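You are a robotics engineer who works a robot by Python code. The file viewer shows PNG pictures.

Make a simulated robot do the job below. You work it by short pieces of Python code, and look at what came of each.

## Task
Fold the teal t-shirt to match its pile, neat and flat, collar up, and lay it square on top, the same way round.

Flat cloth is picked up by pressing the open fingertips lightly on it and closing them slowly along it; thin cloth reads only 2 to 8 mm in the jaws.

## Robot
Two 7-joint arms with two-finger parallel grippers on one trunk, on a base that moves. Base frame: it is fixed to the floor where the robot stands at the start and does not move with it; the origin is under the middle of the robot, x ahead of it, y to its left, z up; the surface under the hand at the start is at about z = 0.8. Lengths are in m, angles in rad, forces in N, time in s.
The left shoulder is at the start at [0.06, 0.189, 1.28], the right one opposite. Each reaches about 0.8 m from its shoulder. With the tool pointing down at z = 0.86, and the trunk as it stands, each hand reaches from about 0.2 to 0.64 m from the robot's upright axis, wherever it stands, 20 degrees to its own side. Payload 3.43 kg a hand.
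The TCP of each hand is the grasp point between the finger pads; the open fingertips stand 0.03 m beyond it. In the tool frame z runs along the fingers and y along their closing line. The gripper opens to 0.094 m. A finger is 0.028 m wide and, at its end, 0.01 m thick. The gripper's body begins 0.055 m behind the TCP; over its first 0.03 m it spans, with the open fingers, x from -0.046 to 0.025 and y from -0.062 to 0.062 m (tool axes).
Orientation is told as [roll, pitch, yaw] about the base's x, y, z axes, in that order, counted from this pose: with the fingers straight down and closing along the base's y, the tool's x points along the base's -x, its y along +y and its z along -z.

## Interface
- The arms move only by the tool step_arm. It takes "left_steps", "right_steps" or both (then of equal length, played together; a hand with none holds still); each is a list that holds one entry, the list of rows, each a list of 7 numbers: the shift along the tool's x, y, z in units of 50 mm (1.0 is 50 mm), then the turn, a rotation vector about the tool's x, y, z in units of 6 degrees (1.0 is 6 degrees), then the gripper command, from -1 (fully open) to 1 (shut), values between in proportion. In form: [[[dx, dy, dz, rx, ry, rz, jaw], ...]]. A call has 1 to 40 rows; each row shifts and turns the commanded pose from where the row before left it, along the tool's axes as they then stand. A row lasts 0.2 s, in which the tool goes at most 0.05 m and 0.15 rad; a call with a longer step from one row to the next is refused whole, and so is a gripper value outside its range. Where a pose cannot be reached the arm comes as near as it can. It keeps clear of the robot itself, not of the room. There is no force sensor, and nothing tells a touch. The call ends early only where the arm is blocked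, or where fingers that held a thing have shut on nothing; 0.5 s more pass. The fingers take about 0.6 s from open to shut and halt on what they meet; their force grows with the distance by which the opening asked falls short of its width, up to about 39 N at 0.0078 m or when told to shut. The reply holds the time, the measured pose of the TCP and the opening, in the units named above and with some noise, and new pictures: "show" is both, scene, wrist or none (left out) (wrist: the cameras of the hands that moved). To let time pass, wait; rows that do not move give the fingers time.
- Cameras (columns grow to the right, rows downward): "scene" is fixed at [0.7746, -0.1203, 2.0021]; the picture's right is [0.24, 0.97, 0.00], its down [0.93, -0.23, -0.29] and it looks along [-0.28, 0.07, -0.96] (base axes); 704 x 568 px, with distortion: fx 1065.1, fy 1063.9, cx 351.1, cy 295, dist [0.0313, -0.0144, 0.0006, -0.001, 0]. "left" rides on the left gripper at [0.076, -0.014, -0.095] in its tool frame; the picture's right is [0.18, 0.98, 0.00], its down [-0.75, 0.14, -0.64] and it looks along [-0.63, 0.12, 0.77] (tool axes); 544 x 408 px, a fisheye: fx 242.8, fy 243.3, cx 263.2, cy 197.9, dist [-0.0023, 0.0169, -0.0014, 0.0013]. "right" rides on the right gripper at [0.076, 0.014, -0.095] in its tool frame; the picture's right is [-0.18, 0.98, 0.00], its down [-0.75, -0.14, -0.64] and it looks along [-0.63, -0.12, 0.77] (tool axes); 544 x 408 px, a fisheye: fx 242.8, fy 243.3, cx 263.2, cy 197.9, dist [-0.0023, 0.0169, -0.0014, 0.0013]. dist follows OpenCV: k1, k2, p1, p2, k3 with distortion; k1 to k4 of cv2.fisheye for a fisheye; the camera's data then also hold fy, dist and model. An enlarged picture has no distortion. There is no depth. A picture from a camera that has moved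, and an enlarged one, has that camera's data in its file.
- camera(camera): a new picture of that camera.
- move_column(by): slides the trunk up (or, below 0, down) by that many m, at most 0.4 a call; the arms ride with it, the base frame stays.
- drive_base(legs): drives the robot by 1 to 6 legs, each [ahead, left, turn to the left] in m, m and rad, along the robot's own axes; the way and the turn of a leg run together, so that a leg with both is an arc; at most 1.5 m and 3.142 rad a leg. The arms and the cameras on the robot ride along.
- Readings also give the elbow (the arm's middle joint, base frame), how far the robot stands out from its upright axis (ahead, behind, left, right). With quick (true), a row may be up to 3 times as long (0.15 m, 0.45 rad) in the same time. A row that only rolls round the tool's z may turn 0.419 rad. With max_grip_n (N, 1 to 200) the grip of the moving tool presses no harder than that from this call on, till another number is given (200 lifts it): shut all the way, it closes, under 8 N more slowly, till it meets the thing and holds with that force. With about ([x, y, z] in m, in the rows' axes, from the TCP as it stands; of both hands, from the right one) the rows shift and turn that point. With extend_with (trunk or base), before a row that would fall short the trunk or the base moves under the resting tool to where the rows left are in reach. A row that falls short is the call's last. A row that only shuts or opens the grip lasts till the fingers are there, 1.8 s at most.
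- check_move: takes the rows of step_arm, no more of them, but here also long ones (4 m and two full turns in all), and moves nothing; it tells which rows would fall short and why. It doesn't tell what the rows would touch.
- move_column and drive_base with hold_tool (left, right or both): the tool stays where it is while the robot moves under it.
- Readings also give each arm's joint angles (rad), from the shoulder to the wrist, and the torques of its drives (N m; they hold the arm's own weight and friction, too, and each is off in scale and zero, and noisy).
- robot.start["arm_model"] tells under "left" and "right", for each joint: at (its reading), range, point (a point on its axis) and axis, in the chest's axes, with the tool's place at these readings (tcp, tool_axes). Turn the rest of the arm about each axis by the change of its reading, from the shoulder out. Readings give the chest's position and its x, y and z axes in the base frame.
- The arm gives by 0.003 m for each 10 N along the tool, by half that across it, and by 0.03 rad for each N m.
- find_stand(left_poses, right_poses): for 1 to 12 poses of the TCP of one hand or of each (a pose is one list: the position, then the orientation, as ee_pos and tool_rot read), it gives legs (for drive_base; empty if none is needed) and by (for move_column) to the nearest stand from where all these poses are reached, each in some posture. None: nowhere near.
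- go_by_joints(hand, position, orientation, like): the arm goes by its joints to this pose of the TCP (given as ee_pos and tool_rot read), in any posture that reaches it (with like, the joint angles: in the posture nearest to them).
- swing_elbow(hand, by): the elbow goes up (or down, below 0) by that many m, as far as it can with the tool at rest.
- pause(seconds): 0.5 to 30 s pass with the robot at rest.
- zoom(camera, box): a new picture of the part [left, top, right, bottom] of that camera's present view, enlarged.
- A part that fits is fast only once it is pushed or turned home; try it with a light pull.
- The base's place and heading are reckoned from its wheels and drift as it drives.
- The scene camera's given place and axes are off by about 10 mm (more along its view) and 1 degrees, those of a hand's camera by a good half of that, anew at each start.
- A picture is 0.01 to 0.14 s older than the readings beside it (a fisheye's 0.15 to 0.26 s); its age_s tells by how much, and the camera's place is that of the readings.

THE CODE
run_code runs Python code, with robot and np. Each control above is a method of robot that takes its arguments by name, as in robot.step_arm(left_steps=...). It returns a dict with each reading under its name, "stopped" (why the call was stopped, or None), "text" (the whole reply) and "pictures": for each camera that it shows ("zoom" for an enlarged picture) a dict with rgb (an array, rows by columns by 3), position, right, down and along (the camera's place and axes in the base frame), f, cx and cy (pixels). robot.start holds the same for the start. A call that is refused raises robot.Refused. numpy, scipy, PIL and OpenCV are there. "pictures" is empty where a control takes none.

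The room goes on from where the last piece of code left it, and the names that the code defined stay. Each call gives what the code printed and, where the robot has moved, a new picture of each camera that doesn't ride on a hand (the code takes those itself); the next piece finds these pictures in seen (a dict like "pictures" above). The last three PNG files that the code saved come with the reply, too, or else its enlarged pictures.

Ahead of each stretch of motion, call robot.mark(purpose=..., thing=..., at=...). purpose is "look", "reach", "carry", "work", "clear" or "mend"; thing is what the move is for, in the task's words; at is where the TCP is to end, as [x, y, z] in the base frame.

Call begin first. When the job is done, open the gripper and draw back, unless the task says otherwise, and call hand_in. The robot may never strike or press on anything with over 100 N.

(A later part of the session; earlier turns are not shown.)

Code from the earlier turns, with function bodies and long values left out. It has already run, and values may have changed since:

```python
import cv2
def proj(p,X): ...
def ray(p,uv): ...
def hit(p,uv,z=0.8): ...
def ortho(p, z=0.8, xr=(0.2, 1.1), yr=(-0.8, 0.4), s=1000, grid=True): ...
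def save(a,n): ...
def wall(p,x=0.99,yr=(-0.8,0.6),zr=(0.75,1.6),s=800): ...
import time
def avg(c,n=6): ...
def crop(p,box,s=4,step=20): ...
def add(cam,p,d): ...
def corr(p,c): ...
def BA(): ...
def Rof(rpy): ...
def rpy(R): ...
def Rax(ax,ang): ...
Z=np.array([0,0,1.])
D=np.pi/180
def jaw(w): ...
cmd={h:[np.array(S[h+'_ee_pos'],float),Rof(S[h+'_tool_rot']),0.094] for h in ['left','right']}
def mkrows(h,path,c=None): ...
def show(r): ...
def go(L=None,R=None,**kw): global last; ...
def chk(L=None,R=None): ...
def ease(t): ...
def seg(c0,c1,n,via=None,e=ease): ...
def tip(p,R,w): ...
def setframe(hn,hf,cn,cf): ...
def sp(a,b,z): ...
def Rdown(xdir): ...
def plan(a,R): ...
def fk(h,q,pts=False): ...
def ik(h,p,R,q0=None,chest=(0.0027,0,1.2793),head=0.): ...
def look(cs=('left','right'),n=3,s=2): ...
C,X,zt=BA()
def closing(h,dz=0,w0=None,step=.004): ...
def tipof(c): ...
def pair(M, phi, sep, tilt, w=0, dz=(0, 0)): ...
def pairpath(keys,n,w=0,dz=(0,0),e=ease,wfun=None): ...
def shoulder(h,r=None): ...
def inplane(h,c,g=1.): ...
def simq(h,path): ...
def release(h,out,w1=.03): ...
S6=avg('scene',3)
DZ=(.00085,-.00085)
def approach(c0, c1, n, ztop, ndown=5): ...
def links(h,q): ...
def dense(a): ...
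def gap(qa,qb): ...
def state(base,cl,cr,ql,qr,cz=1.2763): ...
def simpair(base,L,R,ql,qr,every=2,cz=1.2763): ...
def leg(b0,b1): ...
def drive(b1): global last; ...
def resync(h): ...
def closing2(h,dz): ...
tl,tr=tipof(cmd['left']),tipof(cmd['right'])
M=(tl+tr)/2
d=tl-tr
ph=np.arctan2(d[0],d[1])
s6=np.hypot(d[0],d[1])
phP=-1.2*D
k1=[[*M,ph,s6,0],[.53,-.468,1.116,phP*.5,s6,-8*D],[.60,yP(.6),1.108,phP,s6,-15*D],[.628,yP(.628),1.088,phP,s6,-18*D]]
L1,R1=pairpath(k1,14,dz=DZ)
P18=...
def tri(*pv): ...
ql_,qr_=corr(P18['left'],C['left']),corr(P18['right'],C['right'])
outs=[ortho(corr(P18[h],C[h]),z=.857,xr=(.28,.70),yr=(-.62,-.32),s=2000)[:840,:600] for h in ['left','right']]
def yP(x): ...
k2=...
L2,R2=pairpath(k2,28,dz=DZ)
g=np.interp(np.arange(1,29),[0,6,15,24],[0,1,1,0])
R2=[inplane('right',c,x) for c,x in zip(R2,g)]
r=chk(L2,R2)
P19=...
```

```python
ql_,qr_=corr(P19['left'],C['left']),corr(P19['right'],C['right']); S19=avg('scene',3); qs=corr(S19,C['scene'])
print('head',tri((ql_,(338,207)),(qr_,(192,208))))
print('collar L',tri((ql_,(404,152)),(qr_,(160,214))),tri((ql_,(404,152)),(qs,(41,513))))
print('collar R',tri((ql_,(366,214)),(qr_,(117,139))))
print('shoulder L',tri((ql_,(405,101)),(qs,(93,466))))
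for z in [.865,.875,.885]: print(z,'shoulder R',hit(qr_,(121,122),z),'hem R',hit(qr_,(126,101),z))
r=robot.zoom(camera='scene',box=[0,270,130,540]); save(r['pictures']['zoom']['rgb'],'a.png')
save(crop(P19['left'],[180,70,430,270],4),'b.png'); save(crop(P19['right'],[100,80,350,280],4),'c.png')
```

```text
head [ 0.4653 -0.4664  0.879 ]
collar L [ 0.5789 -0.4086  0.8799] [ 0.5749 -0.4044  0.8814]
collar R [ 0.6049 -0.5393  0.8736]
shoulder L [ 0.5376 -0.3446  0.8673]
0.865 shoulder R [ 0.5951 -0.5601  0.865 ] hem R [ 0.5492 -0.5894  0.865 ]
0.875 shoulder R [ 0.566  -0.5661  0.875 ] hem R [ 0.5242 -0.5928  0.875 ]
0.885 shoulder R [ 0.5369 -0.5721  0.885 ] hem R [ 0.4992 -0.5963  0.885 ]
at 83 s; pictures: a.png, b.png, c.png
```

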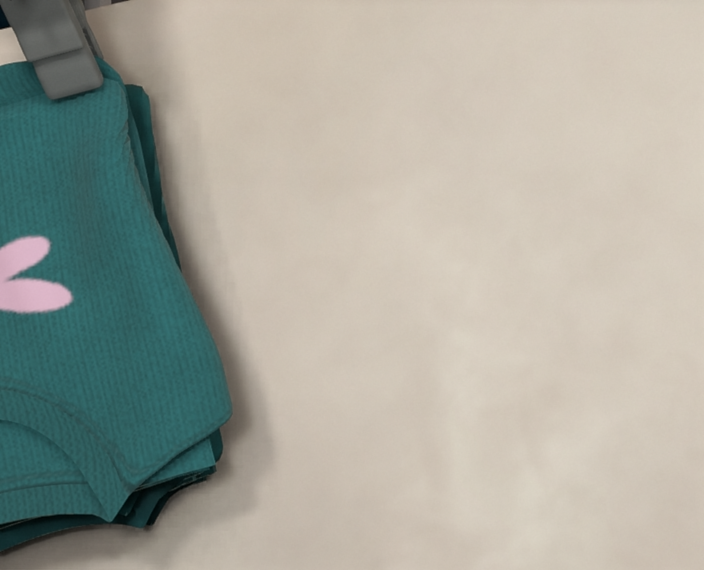

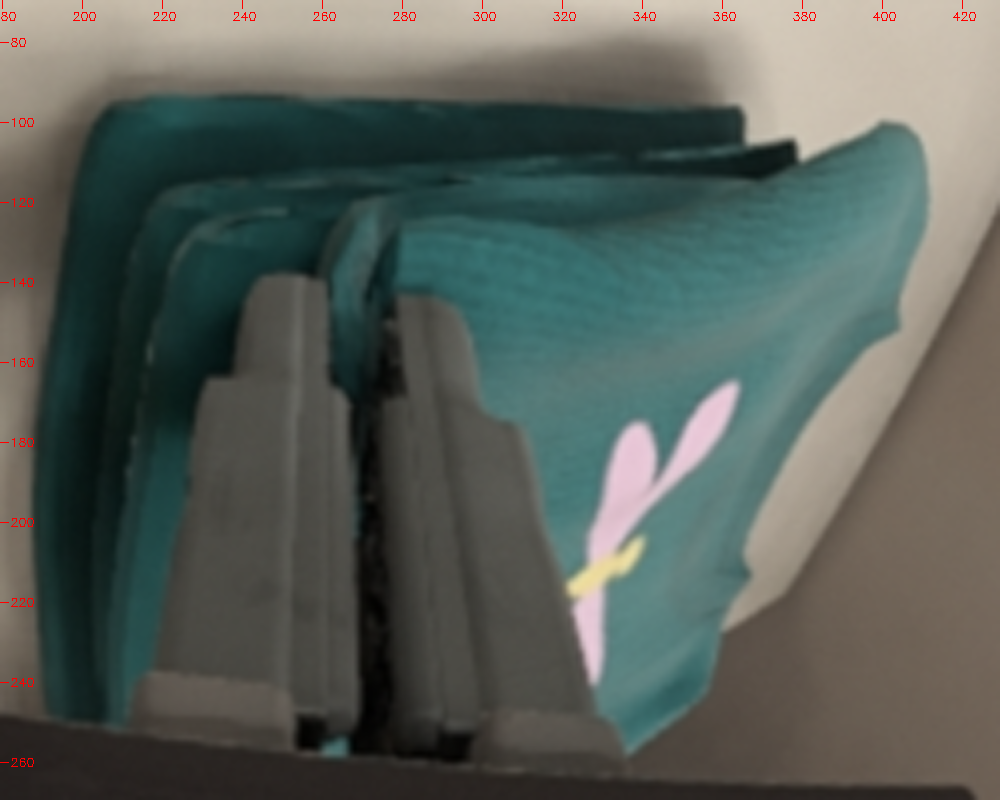

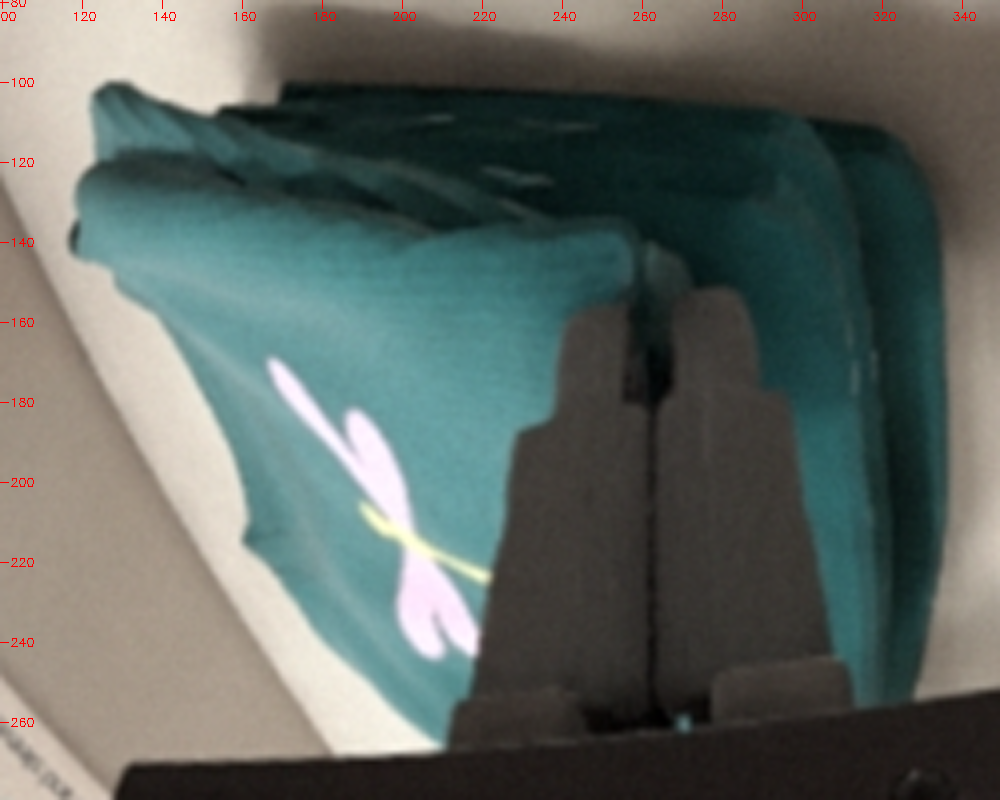

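```python
def release2(h,w0):
    p,Rm,w=cmd[h]; up=Rm[:,1]*np.sign(Rm[2,1]); out=np.array([-1.,0,0]); p=p-.003*Z
    p1=p+up*(.022-w0)/2; p2=p+up*(.04-w0)/2
    return [(p1,Rm,.022),(p2,Rm,.04),(p2+out*.006+.001*Z,Rm,.044),(p2+out*.015+.004*Z,Rm,.048),(p2+out*.025+.012*Z,Rm,.052),(p2+out*.031+.026*Z,Rm,.056),(p2+out*.032+.046*Z,Rm,.06)]
L,R=release2('left',.008),release2('right',.006)
tl,tr=tipof(L[-1]),tipof(R[-1]); M=(tl+tr)/2
L3,R3=pairpath([[*M,phP,s6,-35*D],[M[0]+.01,M[1],.99,phP,s6+.02,-28*D],[.36,M[1],1.06,phP,s6+.05,-18*D]],8,dz=DZ,e=lambda t:np.sin(t*np.pi/2),wfun=lambda t:.06+.034*t)
L+=L3;R+=R3
simpair(last['robot x, y, heading'],L,R,np.array(last['left_joint angles']),np.array(last['right_joint angles']),2)
r=chk(L,R)
if 'every row' in r['text']:
    robot.mark(purpose='clear',thing='teal t-shirt on its pile',at=list(map(float,L[-1][0])))
    go(L,R); P20=look()
    outs=[ortho(corr(P20[h],C[h]),z=.872,xr=(.28,.64),yr=(-.62,-.32),s=2000)[:720,:600] for h in ['left','right']]
    save(np.hstack(outs),'a.png')
```

```text
1 gap 0.153 [-0.94  0.42  1.48  1.07 -1.78  0.55  1.28] 0.000 [ 0.    0.72  0.99  1.79 -0.13 -0.96 -1.65] 0.000
3 gap 0.153 [-0.99  0.39  1.49  1.11 -1.75  0.56  1.3 ] 0.000 [ 0.02  0.7   1.02  1.83 -0.13 -1.   -1.66] 0.000
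5 gap 0.153 [-1.04  0.29  1.48  1.22 -1.69  0.57  1.3 ] 0.000 [ 0.03  0.61  1.03  1.93 -0.14 -1.03 -1.67] 0.000
7 gap 0.161 [-0.99  0.12  1.37  1.44 -1.62  0.51  1.16] 0.000 [ 0.04  0.43  0.92  2.1  -0.15 -0.87 -1.66] 0.000
9 gap 0.178 [-0.88  0.06  1.11  1.69 -1.46  0.4   0.89] 0.000 [ 0.05  0.27  0.73  2.21 -0.2  -0.53 -1.6 ] 0.000
11 gap 0.193 [-0.78  0.13  0.78  1.91 -1.24  0.32  0.58] 0.000 [ 0.06  0.23  0.54  2.25 -0.34 -0.25 -1.46] 0.000
13 gap 0.201 [-0.72  0.21  0.55  2.03 -1.04  0.29  0.33] 0.000 [ 0.06  0.32  0.29  2.33 -0.58 -0.13 -1.22] 0.000
14 gap 0.202 [-0.72  0.22  0.52  2.04 -1.01  0.29  0.29] 0.000 [ 0.06  0.34  0.24  2.35 -0.63 -0.12 -1.17] 0.000
left hand would fall short: row 6 (row 6: the arm would meet the robot's body; short by 0.014 m and 0.0 rad; another posture of the arm reaches the last pose; with extend_with the robot looks for a place from which the rows are in reach)
at 83 s; pictures: scene
```

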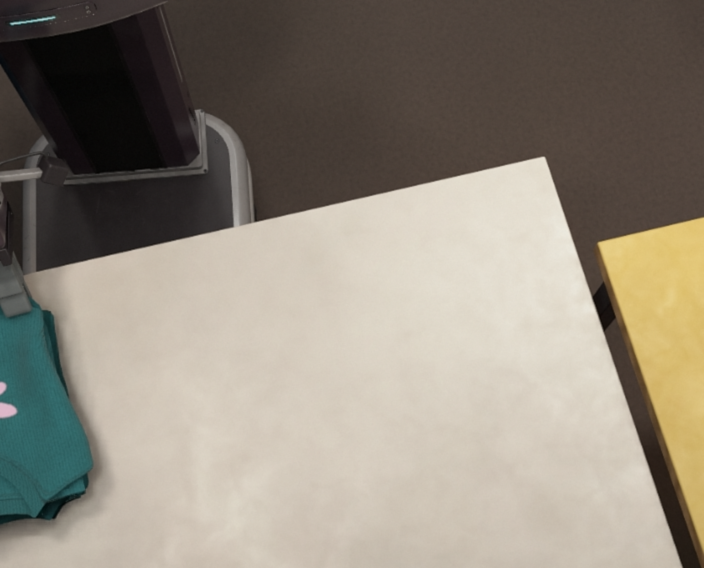

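```python
def retilt(path,ts):
    a=np.array([np.sin(phP),np.cos(phP),0]); return [tip(tipof(c),Rax(a,t*D)@c[1],c[2]) for c,t in zip(path,ts)]
ts=[0,0,2,5,8,11,13]
L,R=retilt(release2('left',.008),ts),retilt(release2('right',.006),ts)
tl,tr=tipof(L[-1]),tipof(R[-1]); M=(tl+tr)/2; print(M)
L3,R3=pairpath([[*M,phP,s6,-22*D],[M[0]+.012,M[1],.99,phP,s6+.025,-20*D],[.355,M[1],1.05,phP,s6+.06,-19*D]],8,dz=DZ,e=lambda t:np.sin(t*np.pi/2),wfun=lambda t:.06+.034*t)
L+=L3;R+=R3
simpair(last['robot x, y, heading'],L,R,np.array(last['left_joint angles']),np.array(last['right_joint angles']),2)
r=chk(L,R)
if 'every row' in r['text']:
    robot.mark(purpose='clear',thing='teal t-shirt on its pile',at=list(map(float,L[-1][0])))
    go(L,R); P20=look()
    outs=[ortho(corr(P20[h],C[h]),z=.872,xr=(.28,.64),yr=(-.62,-.32),s=2000)[:720,:600] for h in ['left','right']]
    save(np.hstack(outs),'a.png')
```

```text
[ 0.3305 -0.4663  0.9295]
1 gap 0.153 [-0.94  0.42  1.48  1.07 -1.78  0.55  1.28] 0.000 [ 0.    0.72  0.99  1.79 -0.13 -0.96 -1.65] 0.000
3 gap 0.153 [-0.93  0.38  1.44  1.16 -1.73  0.47  1.23] 0.000 [ 0.    0.67  0.96  1.85 -0.12 -0.86 -1.65] 0.000
5 gap 0.153 [-0.91  0.31  1.32  1.34 -1.63  0.37  1.12] 0.000 [-0.01  0.57  0.9   1.96 -0.11 -0.7  -1.65] 0.000
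7 gap 0.161 [-0.86  0.24  1.13  1.57 -1.52  0.31  0.96] 0.000 [ 0.    0.42  0.8   2.08 -0.13 -0.52 -1.63] 0.000
9 gap 0.181 [-0.8   0.2   0.91  1.78 -1.41  0.29  0.79] 0.000 [ 0.03  0.31  0.69  2.15 -0.21 -0.35 -1.57] 0.000
11 gap 0.199 [-0.76  0.2   0.72  1.95 -1.29  0.28  0.62] 0.000 [ 0.06  0.26  0.55  2.22 -0.36 -0.23 -1.45] 0.000
13 gap 0.211 [-0.73  0.2   0.6   2.03 -1.21  0.28  0.51] 0.000 [ 0.08  0.27  0.42  2.28 -0.51 -0.17 -1.32] 0.000
14 gap 0.213 [-0.73  0.2   0.58  2.04 -1.2   0.28  0.5 ] 0.000 [ 0.08  0.28  0.4   2.29 -0.53 -0.17 -1.3 ] 0.000
every row is in reach
t 86.1 stopped None
left [ 0.3415 -0.3603  1.0811] err mm [-1.5 -0.1  1.9] rot [-0.002 -0.    -0.003] open 0.094 
   q [-0.73, 0.171, 0.646, 2.009, -1.19, 0.279, 0.487] tau [0.01, -9.79, -7.17, -2.74, -0.14, 0.21, -0.08]
right [ 0.3453 -0.573   1.0786] err mm [-2.2 -0.2  1.1] rot [-0.004 -0.     0.002] open 0.094 
   q [0.086, 0.243, 0.469, 2.255, -0.517, -0.169, -1.316] tau [-0.45, -7.66, -6.53, -2.58, 0.12, -0.54, -0.04]
chest [0.0072, -0.318, 1.2814] base [0.0048, -0.3182, -0.159]
at 86 s; pictures: scene, left.png, right.png, a.png
```

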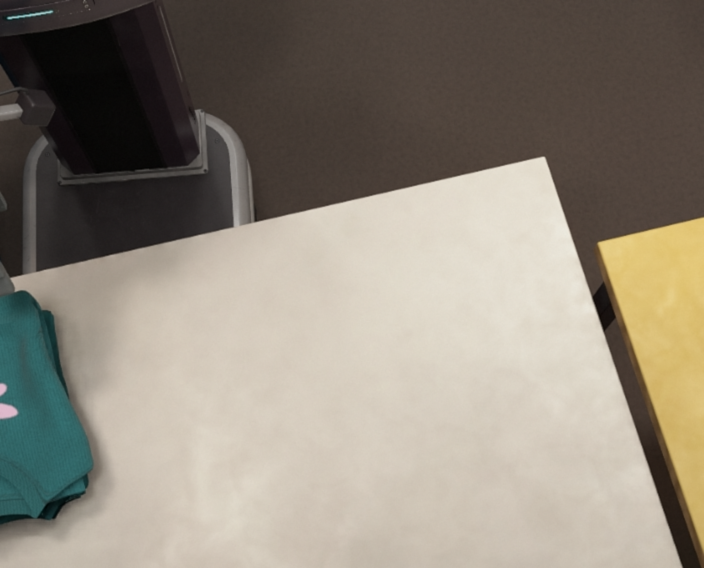

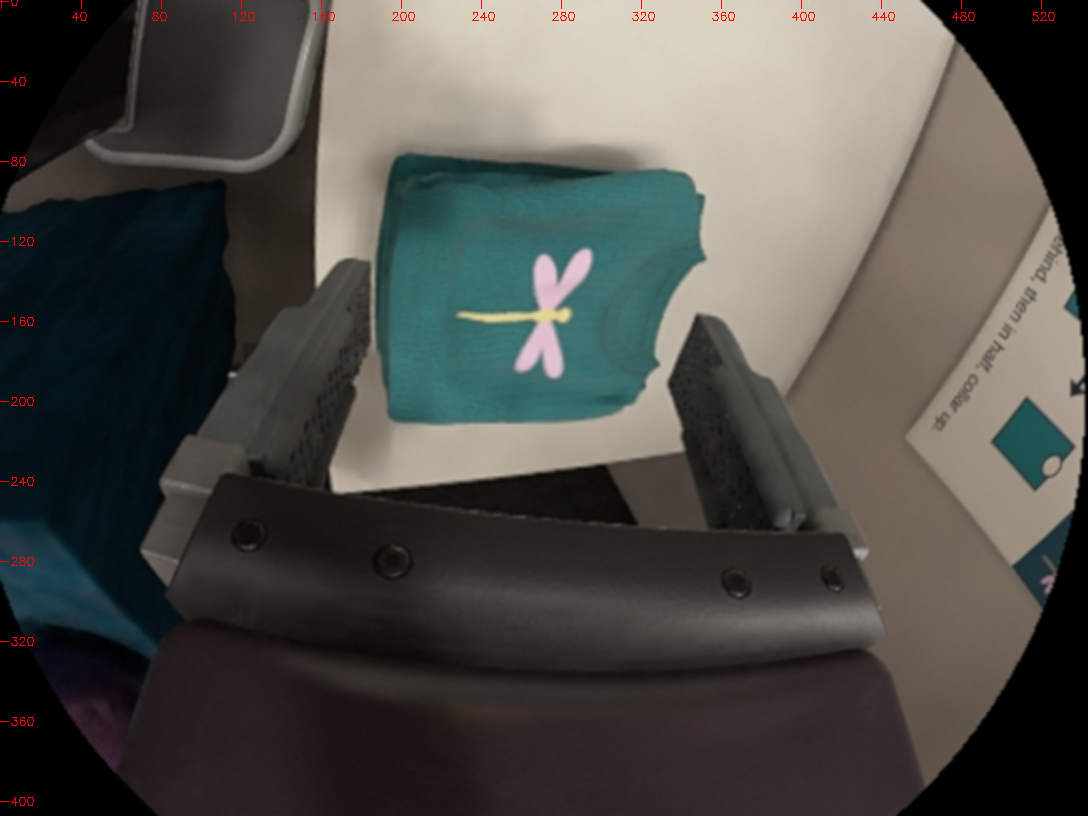

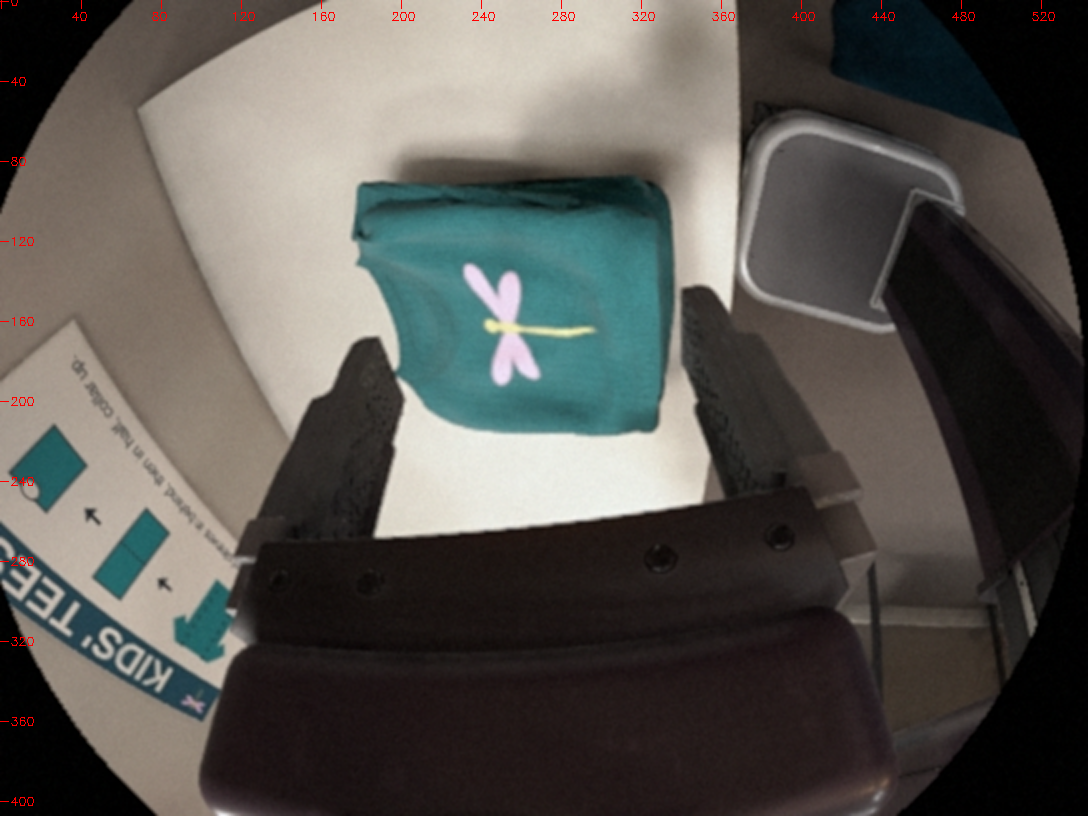

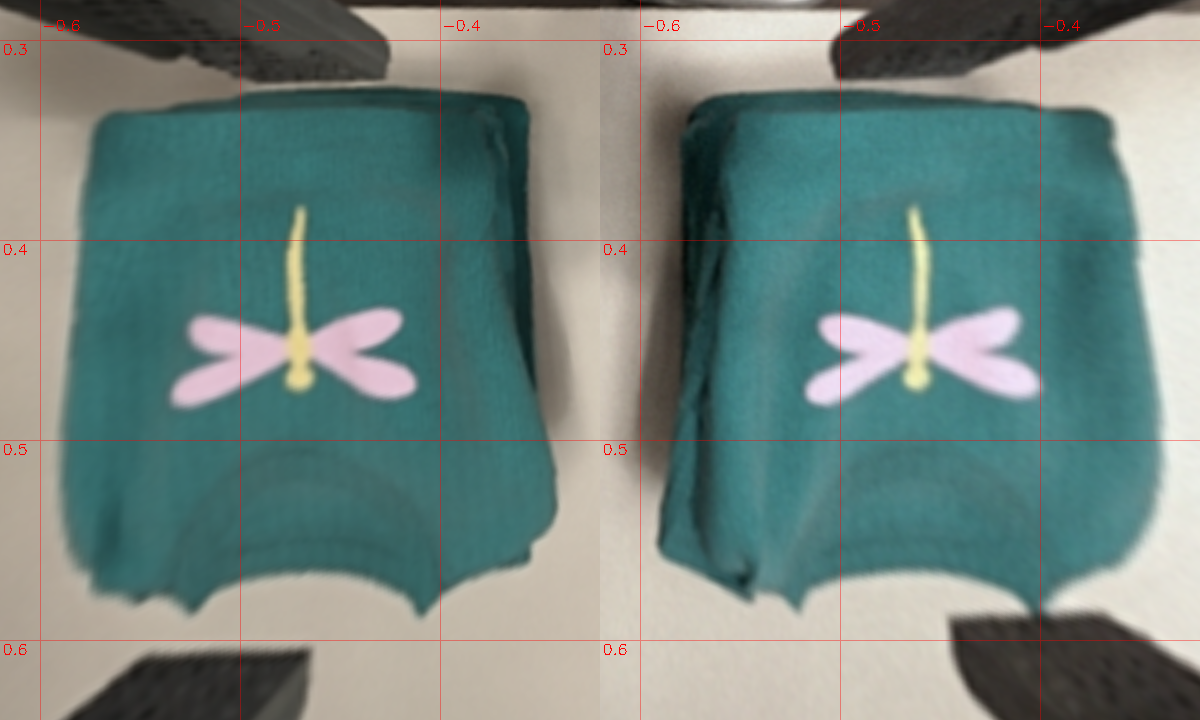

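```python
P20={c:avg(c,8) for c in ['left','right']}; S20=avg('scene',6)
def gam(a,g=.7): return np.clip((a/255.)**g*255,0,255).astype(np.uint8)
save(np.hstack([gam(crop(S6,[0,280,110,535],4)),gam(crop(S20,[0,280,110,535],4))]),'a.png')
save(gam(crop(P20['left'],[180,65,365,220],6)),'b.png'); save(gam(crop(P20['right'],[165,75,345,225],6)),'c.png')
```

```text
at 86 s; pictures: a.png, b.png, c.png
```

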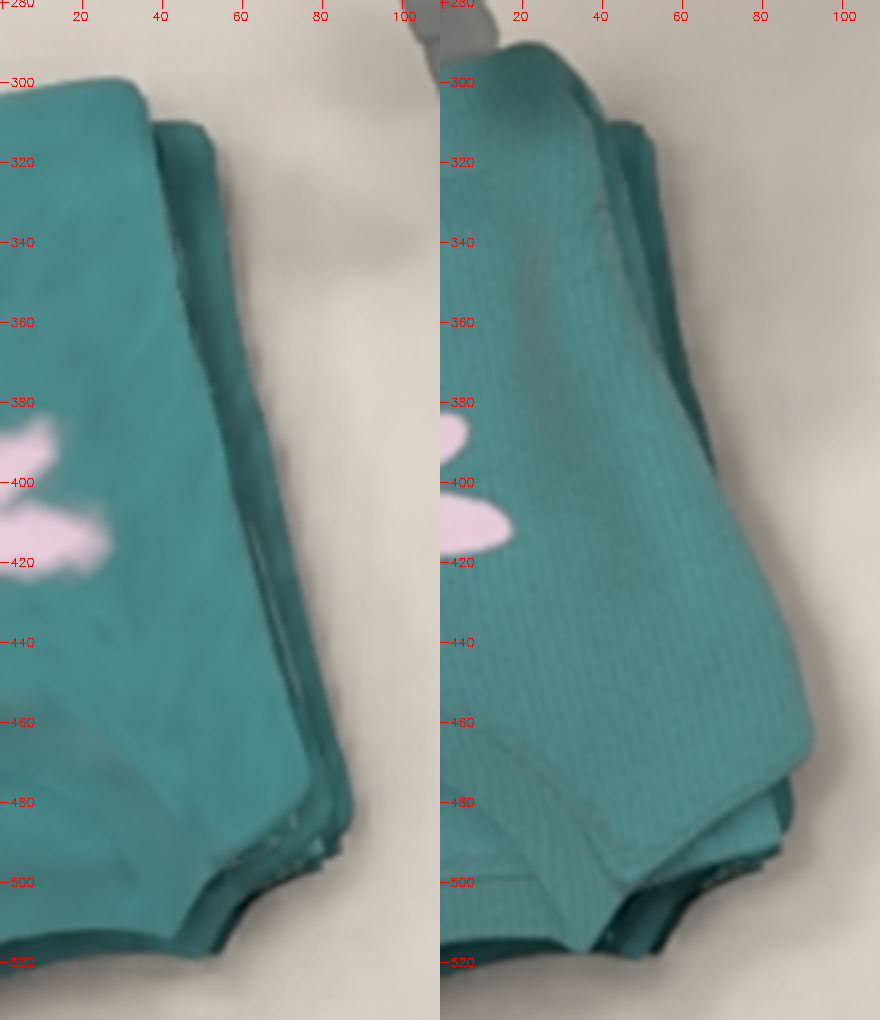

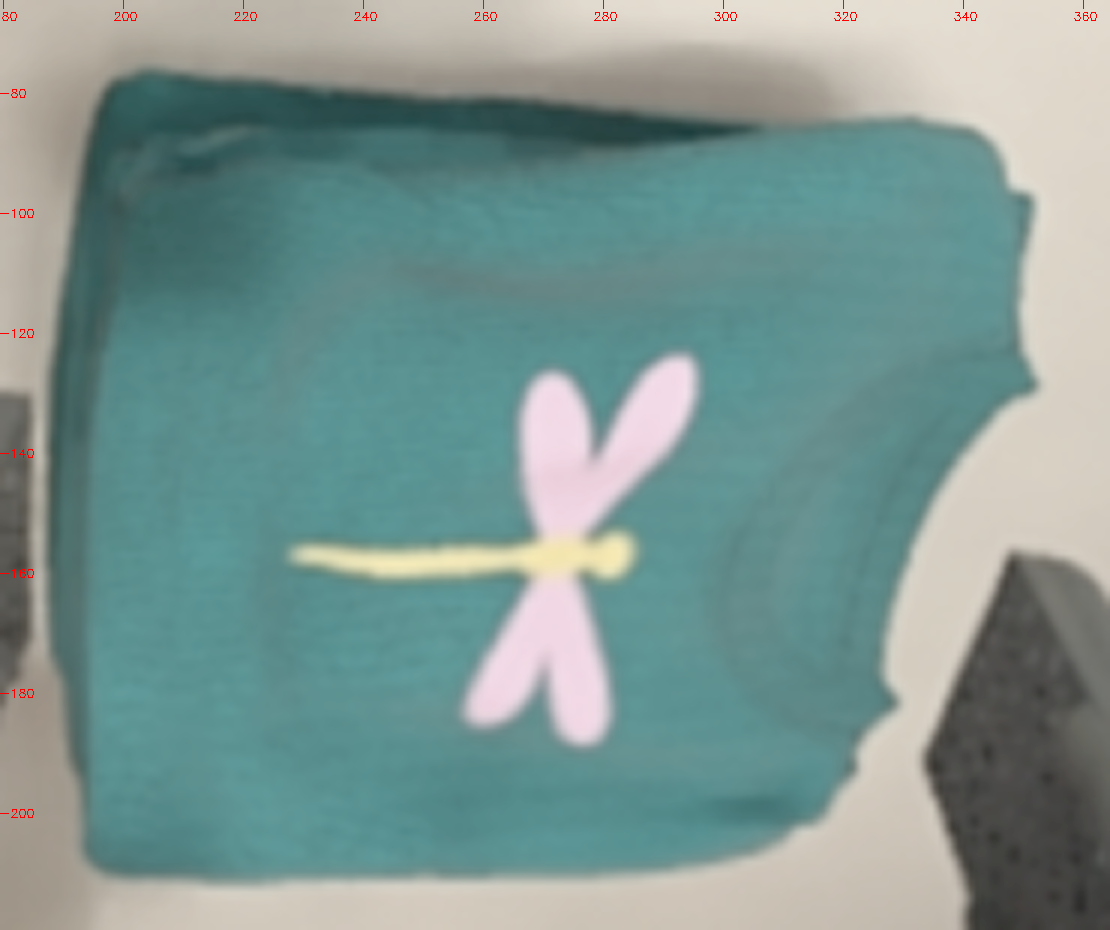

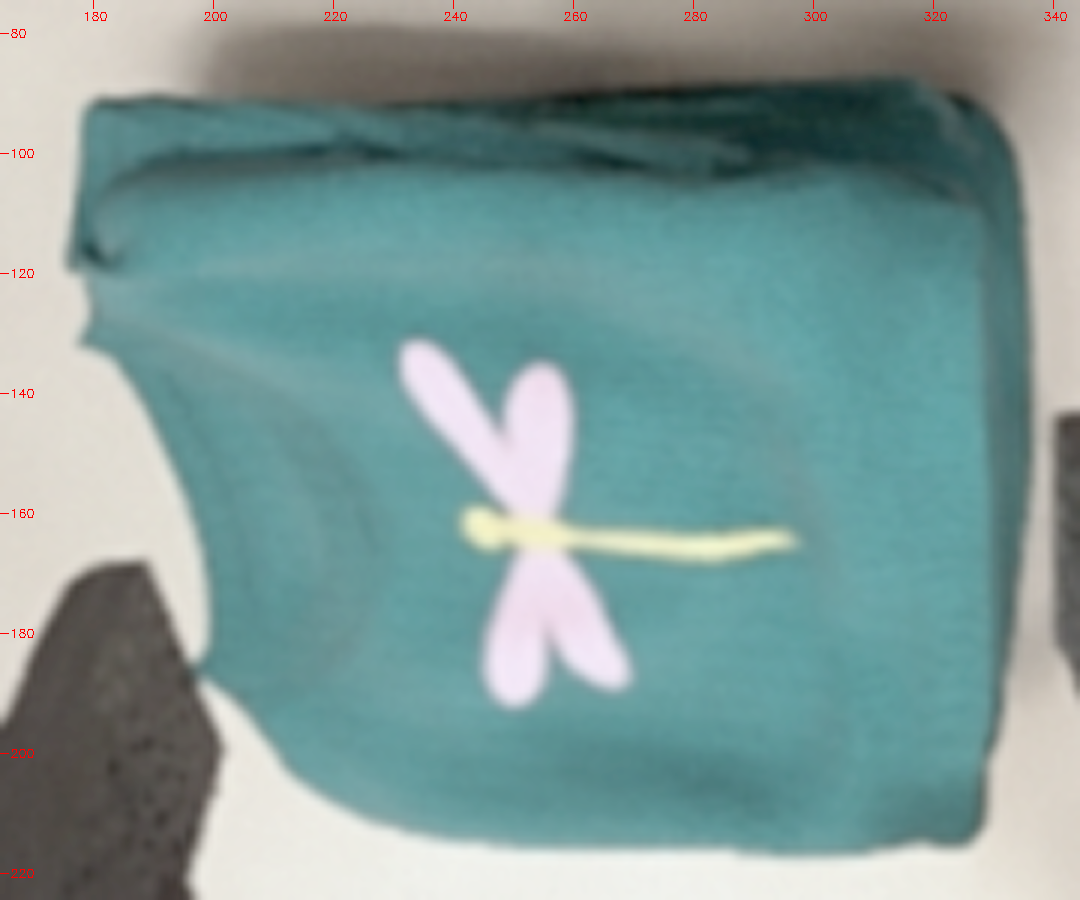

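```python
from scipy.spatial import cKDTree
def poly(pts,ds):
    pts=np.array(pts); s=np.r_[0,np.cumsum(np.linalg.norm(np.diff(pts,axis=0),axis=1))]; n=int(s[-1]/ds)
    t=np.arange(n+1)*ds; return np.stack([np.interp(t,s,pts[:,0]),np.interp(t,s,pts[:,1])],1)
def arc(cy,z0,z1,sgn):
    r=abs(z1-z0)/2; cz=(z0+z1)/2; t=np.linspace(0,np.pi,9)
    return [(cy+sgn*r*np.sin(a),cz+(z0-cz)*np.cos(a)) for a in t]
ds=.004; th=.003
def init():
    c1=poly([(.04,.006),(.08,.012)]+arc(.102,.012,.0015,1)+arc(-.118,.0015,.012,-1)+[(-.078,.010)],ds)
    c2=poly([(-.02,.016)]+arc(.111,.016,.030,1)+arc(-.098,.030,.020,-1)+[(.04,.020)],ds)
    return np.vstack([c1,c2]),len(c1)
def sim(x,n1,fing,T,lb=.015,mu=.5,mup=.7,muf=.7,dt=1e-4):
    x=x.copy(); N=len(x); v=np.zeros_like(x); g=9.81
    e=np.array([i for i in range(N-1) if i!=n1-1]); b=np.array([i for i in range(1,N-1) if i not in(n1-1,n1)])
    ks=1.2e7; kb=g*lb**3/ds**4; kc=1.5e6; eps=3e-3
    for it in range(int(T/dt)):
        if it%40==0:
            mid=(x[e]+x[e+1])/2; nb=cKDTree(x).sparse_distance_matrix(cKDTree(mid),.0062,output_type='ndarray'); I=nb['i']; J=e[nb['j']]
            k=(np.abs(I-J-.5)>2)|((I<n1)!=(J<n1)); I,J=I[k],J[k]
        F=-6*v; F[:,1]-=g
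        d=x[e+1]-x[e]; l=np.hypot(d[:,0],d[:,1]); u=d/l[:,None]; f=(ks*(l-ds)+600*((v[e+1]-v[e])*u).sum(1))[:,None]*u; F[e]+=f; F[e+1]-=f
        c=kb*(x[b-1]-2*x[b]+x[b+1])+20*(v[b-1]-2*v[b]+v[b+1]); F[b-1]-=c; F[b]+=2*c; F[b+1]-=c
        d=x[J+1]-x[J]; t=np.clip(((x[I]-x[J])*d).sum(1)/(d*d).sum(1),0,1)[:,None]; r=x[I]-x[J]-t*d; l=np.hypot(r[:,0],r[:,1])+1e-9; n=r/l[:,None]
        def con(pen,n,vr,m):
            vn=(vr*n).sum(1); fn=np.where(pen>0,np.maximum(kc*pen-300*vn,0),0); vt=vr-vn[:,None]*n; s=np.hypot(vt[:,0],vt[:,1])+1e-9
            return fn[:,None]*n-np.minimum(m*fn/s,1500)[:,None]*vt
        f=con(th-l,n,v[I]-(1-t)*v[J]-t*v[J+1],mu)
        for a in(0,1): F[:,a]+=np.bincount(I,f[:,a],N)-np.bincount(J,f[:,a]*(1-t[:,0]),N)-np.bincount(J+1,f[:,a]*t[:,0],N)
        r=x-np.stack([np.clip(x[:,0],-.09,.09),np.minimum(x[:,1],-.01)],1); l=np.hypot(r[:,0],r[:,1])+1e-9; F+=con(.01+th/2-l,r/l[:,None],v,mup)
        if fing:
            for (p0,dr),(p1,_) in zip(fing(it*dt),fing(it*dt+1e-3)):
                s=np.clip((x-p0)@dr,0,.1); r=x-p0-s[:,None]*dr; l=np.hypot(r[:,0],r[:,1])+1e-9; F+=con(.005+th/2-l,r/l[:,None],v-(p1-p0)/1e-3,muf)
        v+=F*dt; x+=v*dt
    return x
def draw(xs,n1,labels):
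    im=np.full((170*len(xs),900,3),255,np.uint8)
    for k,x in enumerate(xs):
        f=lambda p:np.stack([450+p[:,0]*3000,170*k+150-p[:,1]*3000],1).astype(np.int32)
        cv2.polylines(im,[f(np.array([[-.1,-.005],[-.1,0],[.1,0],[.1,-.005]]))],False,(0,0,0),1)
        cv2.polylines(im,[f(x[:n1])],False,(200,0,0),4); cv2.polylines(im,[f(x[n1:])],False,(0,120,120),4)
        cv2.putText(im,labels[k]+' w %.3f..%.3f h %.3f'%(x[:,0].min(),x[:,0].max(),x[:,1].max()),(5,170*k+15),0,.5,(0,0,0),1)
    return im
t0=time.time(); x0,n1=init(); xa=sim(x0,n1,None,.5); print(time.time()-t0)
def pat(yin,ang=0,zt=.006,zend=None):
    zend=zt if zend is None else zend
    def f(t):
        y=np.interp(t,[0,.7,.8,1.3],[.14,yin+.005,yin+.005,.15]); z=np.interp(t,[0,.7],[zt,zend])
        return [(np.array([s*y,z]),np.array([s*np.sin(ang),np.cos(ang)])) for s in(1,-1)]
    return f
xs=[xa];lab=['start']
for nm,f in [('vert .095',pat(.095)),('vert .08',pat(.08))]:
    xs+=[sim(xa,n1,f,.78),sim(xa,n1,f,1.6)]; lab+=[nm+' in',nm+' after']
save(draw(xs,n1,lab),'a.png'); print(time.time()-t0)
```

```text
1.4251916408538818
20.76586389541626
at 86 s; pictures: a.png
```

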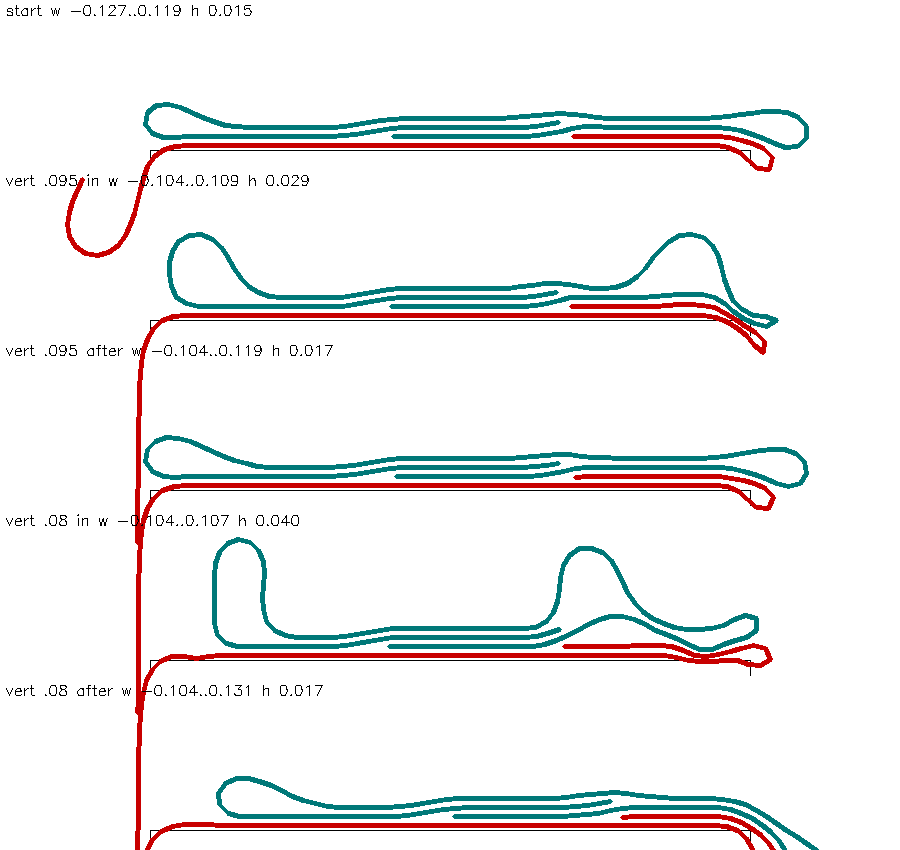

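```python
def init():
    c1=poly([(.035,.006),(.08,.012)]+arc(.100,.012,.0015,1)+arc(-.114,.0015,.012,-1)+[(-.055,.010)],ds)
    c2=poly([(-.02,.016)]+arc(.111,.016,.030,1)+arc(-.098,.030,.020,-1)+[(.04,.020)],ds)
    return np.vstack([c1,c2]),len(c1)
def pat2(path,ang=0):
    P_=np.array(path)
    def f(t):
        y=np.interp(t,P_[:,0],P_[:,1]); z=np.interp(t,P_[:,0],P_[:,2])
        return [(np.array([s*y,z]),np.array([s*np.sin(ang),np.cos(ang)])) for s in(1,-1)]
    return f
x0,n1=init(); ims=[]
for lb,mu in [(.022,.4)]:
    kw=dict(lb=lb,mu=mu); xa=sim(x0,n1,None,.6,**kw); xs=[xa]; lab=['start']
    for nm,f in [('flush low',pat2([(0,.145,-.02),(.7,.106,-.02),(.8,.106,-.02),(1.3,.15,-.02)])),
                 ('in+up',pat2([(0,.145,-.02),(.4,.108,-.005),(.8,.088,.006),(.9,.088,.006),(1.3,.15,.006)])),
                 ('deep',pat2([(0,.145,-.02),(.4,.108,-.005),(.55,.1,.006),(.8,.075,.006),(.9,.075,.008),(1.3,.15,.008)]))]:
        xs+=[sim(xa,n1,f,.8,**kw),sim(xa,n1,f,1.7,**kw)]; lab+=[nm+' in',nm+' after']
    save(draw(xs,n1,lab),'a.png')
```

```text
at 86 s; pictures: a.png
```

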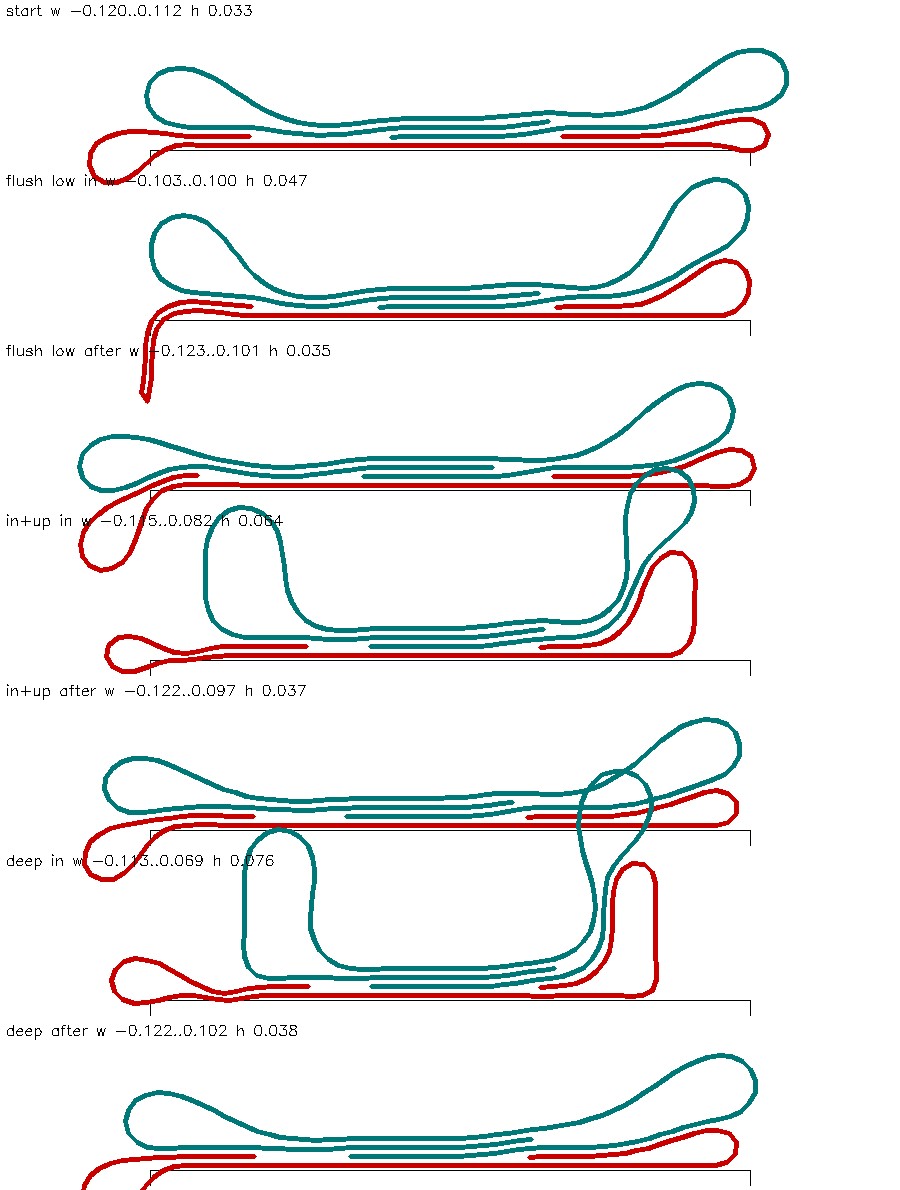

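```python
a19,a20=corr(P19['right'],C['right']),corr(P20['right'],C['right']); b19,b20=corr(P19['left'],C['left']),corr(P20['left'],C['left']); qs=corr(S20,C['scene'])
print('hem R corner',tri((a19,(124,103)),(a20,(179,92))),'upper R',tri((a19,(122,122)),(a20,(186,103))))
print('shoulder L',tri((b19,(404,101)),(b20,(341,86)),(qs,(92,466))),'hem L',tri((b20,(351.5,97)),(qs,(85,491))))
print('collar R',tri((b20,(329,181.5)),(a20,(177.5,132))),'collar L',tri((b20,(352,128.5)),(a20,(197,185))),'head',tri((b20,(281.5,157)),(a20,(245,162.5))),'tail',tri((b20,(228,157)),(a20,(297,164.5))))
import inspect
def init():
    c1=poly([(.035,.006),(.08,.012)]+arc(.100,.012,.0015,1)+arc(-.108,.0015,.012,-1)+[(-.055,.010)],ds)
    c2=poly([(-.02,.016)]+arc(.111,.016,.030,1)+arc(-.098,.030,.020,-1)+[(.04,.020)],ds)
    return np.vstack([c1,c2]),len(c1)
x0,n1=init(); xs=[];lab=[]
def pat3(yin):
    def f(t):
        y=np.interp(t,[0,.8,.9,1.3],[.145,yin+.005,yin+.005,.15]); z=np.interp(y,[.1,.125],[.003,-.025]) if t<.8 else .003
        return [(np.array([s*y,z]),np.array([0,1.])) for s in(1,-1)]
    return f
t0=time.time()
for lb,mu in [(.018,.35),(.018,.7),(.026,.35),(.026,.7)]:
    kw=dict(lb=lb,mu=mu); xa=sim(x0,n1,None,.6,**kw); s='lb %.3f mu %.2f: %.3f..%.3f h %.3f'%(lb,mu,xa[:,0].min(),xa[:,0].max(),xa[:,1].max())
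    for yin in [.092,.08]:
        x=sim(xa,n1,pat3(yin),1.7,**kw); s+=' | %.3f: %.3f..%.3f h %.3f'%(yin,x[:,0].min(),x[:,0].max(),x[:,1].max()); xs.append(x); lab.append(f'{lb} {mu} {yin}')
    print(s)
save(draw(xs,n1,lab),'a.png'); print(time.time()-t0)
```

```text
hem R corner [ 0.5649 -0.5872  0.8621] upper R [ 0.5403 -0.5723  0.8826]
shoulder L [ 0.5373 -0.3446  0.8664] hem L [ 0.5621 -0.3559  0.8697]
collar R [ 0.5842 -0.5216  0.8736] collar L [ 0.5833 -0.4074  0.8744] head [ 0.4652 -0.4661  0.8783] tail [ 0.3819 -0.4668  0.8771]
lb 0.018 mu 0.35: -0.114..0.119 h 0.024 | 0.092: -0.114..0.116 h 0.025 | 0.080: -0.106..0.102 h 0.034
lb 0.018 mu 0.70: -0.113..0.118 h 0.024 | 0.092: -0.113..0.117 h 0.025 | 0.080: -0.108..0.102 h 0.034
lb 0.026 mu 0.35: -0.117..0.110 h 0.043 | 0.092: -0.118..0.112 h 0.042 | 0.080: -0.118..0.111 h 0.041
lb 0.026 mu 0.70: -0.115..0.111 h 0.043 | 0.092: -0.117..0.110 h 0.042 | 0.080: -0.117..0.111 h 0.041
66.0462875366211
at 86 s; pictures: a.png
```

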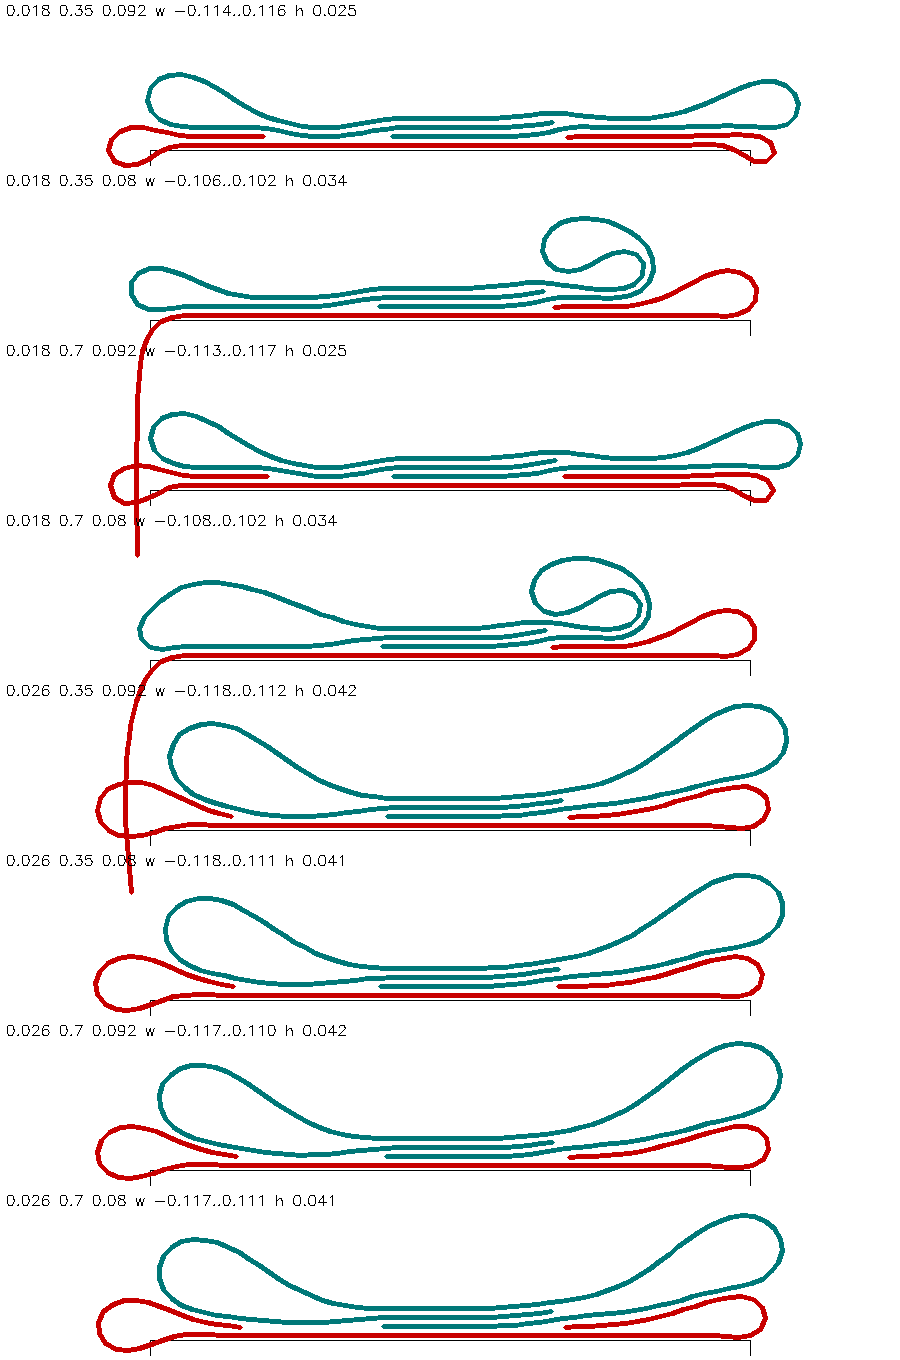

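```python
r=robot.pause(seconds=3); show(r)
P21={c:avg(c,5) for c in ['left','right']}; S21=avg('scene',4)
def mask(p):
    a=p['rgb'].astype(int); return (a[...,1]-a[...,0])>25
for n,a,b in [('left',P20['left'],P21['left']),('right',P20['right'],P21['right']),('scene',S20,S21)]:
    print(n,'teal pixels',mask(a).sum(),mask(b).sum(),'changed',(mask(a)^mask(b)).sum())
outs=[ortho(corr(P21[h],C[h]),z=.876,xr=(.28,.64),yr=(-.62,-.32),s=2000)[:720,:600] for h in ['left','right']]
save(np.hstack(outs),'a.png')
```

```text
t 89.1 stopped None
left [ 0.3416 -0.3604  1.0806] err mm [-1.4 -0.2  1.4] rot [ 0.    -0.    -0.002] open 0.094 
   q [-0.731, 0.171, 0.646, 2.009, -1.19, 0.279, 0.487] tau [-0.08, -9.53, -7.17, -2.21, -0.32, 0.27, -0.11]
right [ 0.3455 -0.573   1.0784] err mm [-2.  -0.2  0.9] rot [-0.004  0.001  0.003] open 0.094 
   q [0.084, 0.243, 0.471, 2.253, -0.515, -0.169, -1.318] tau [-0.34, -7.91, -6.81, -2.21, 0.05, -0.54, 0.02]
chest [0.0074, -0.3181, 1.2814] base [0.0048, -0.3182, -0.159]
left teal pixels 19311 19014 changed 821
right teal pixels 17348 17526 changed 594
scene teal pixels 14437 14447 changed 68
at 89 s; pictures: scene, a.png
```

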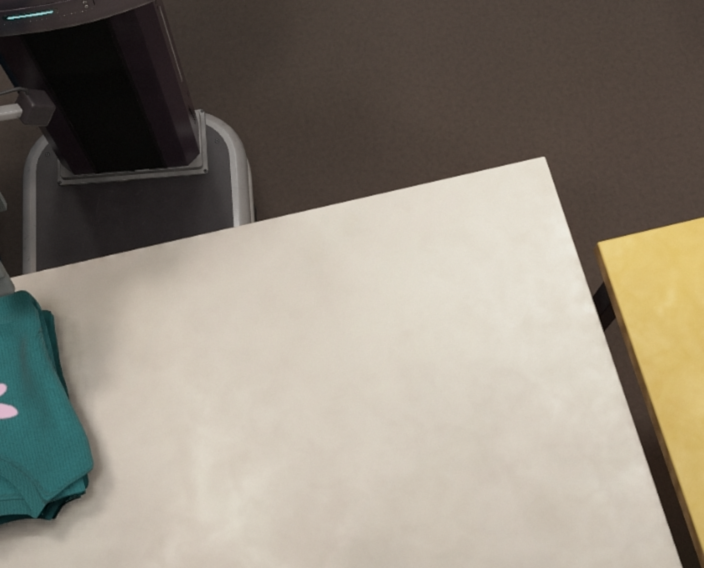

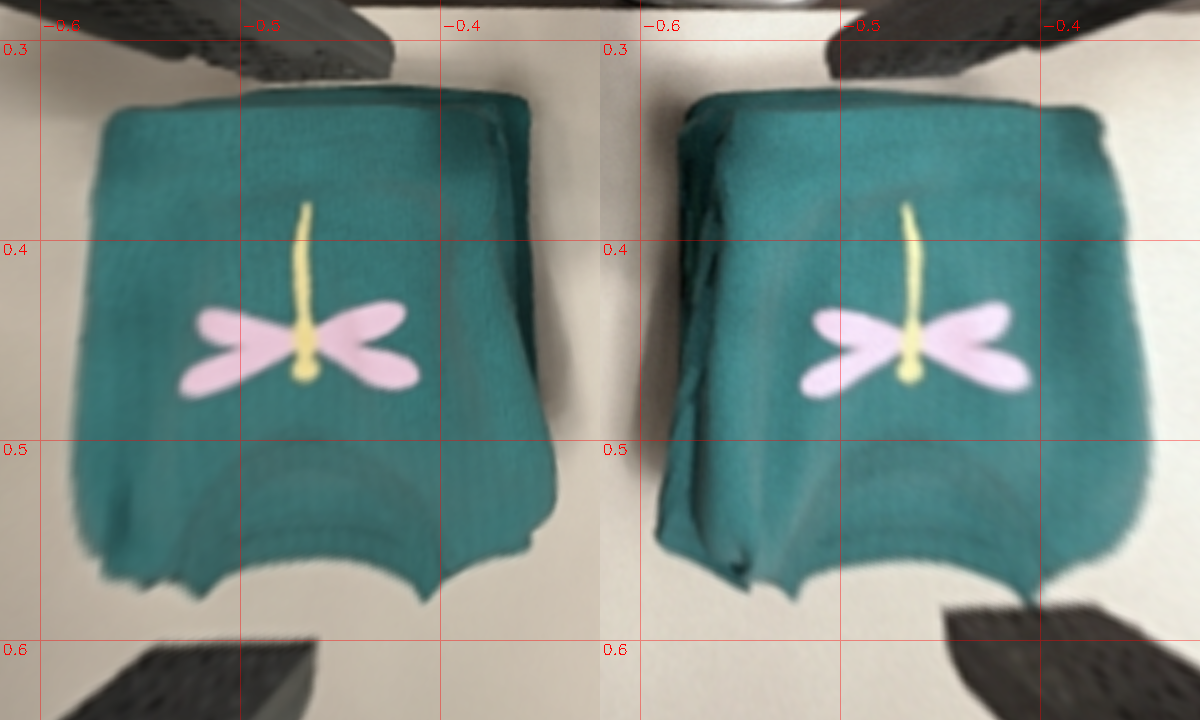

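Request:
hand_in()

```text
Handed in.
```

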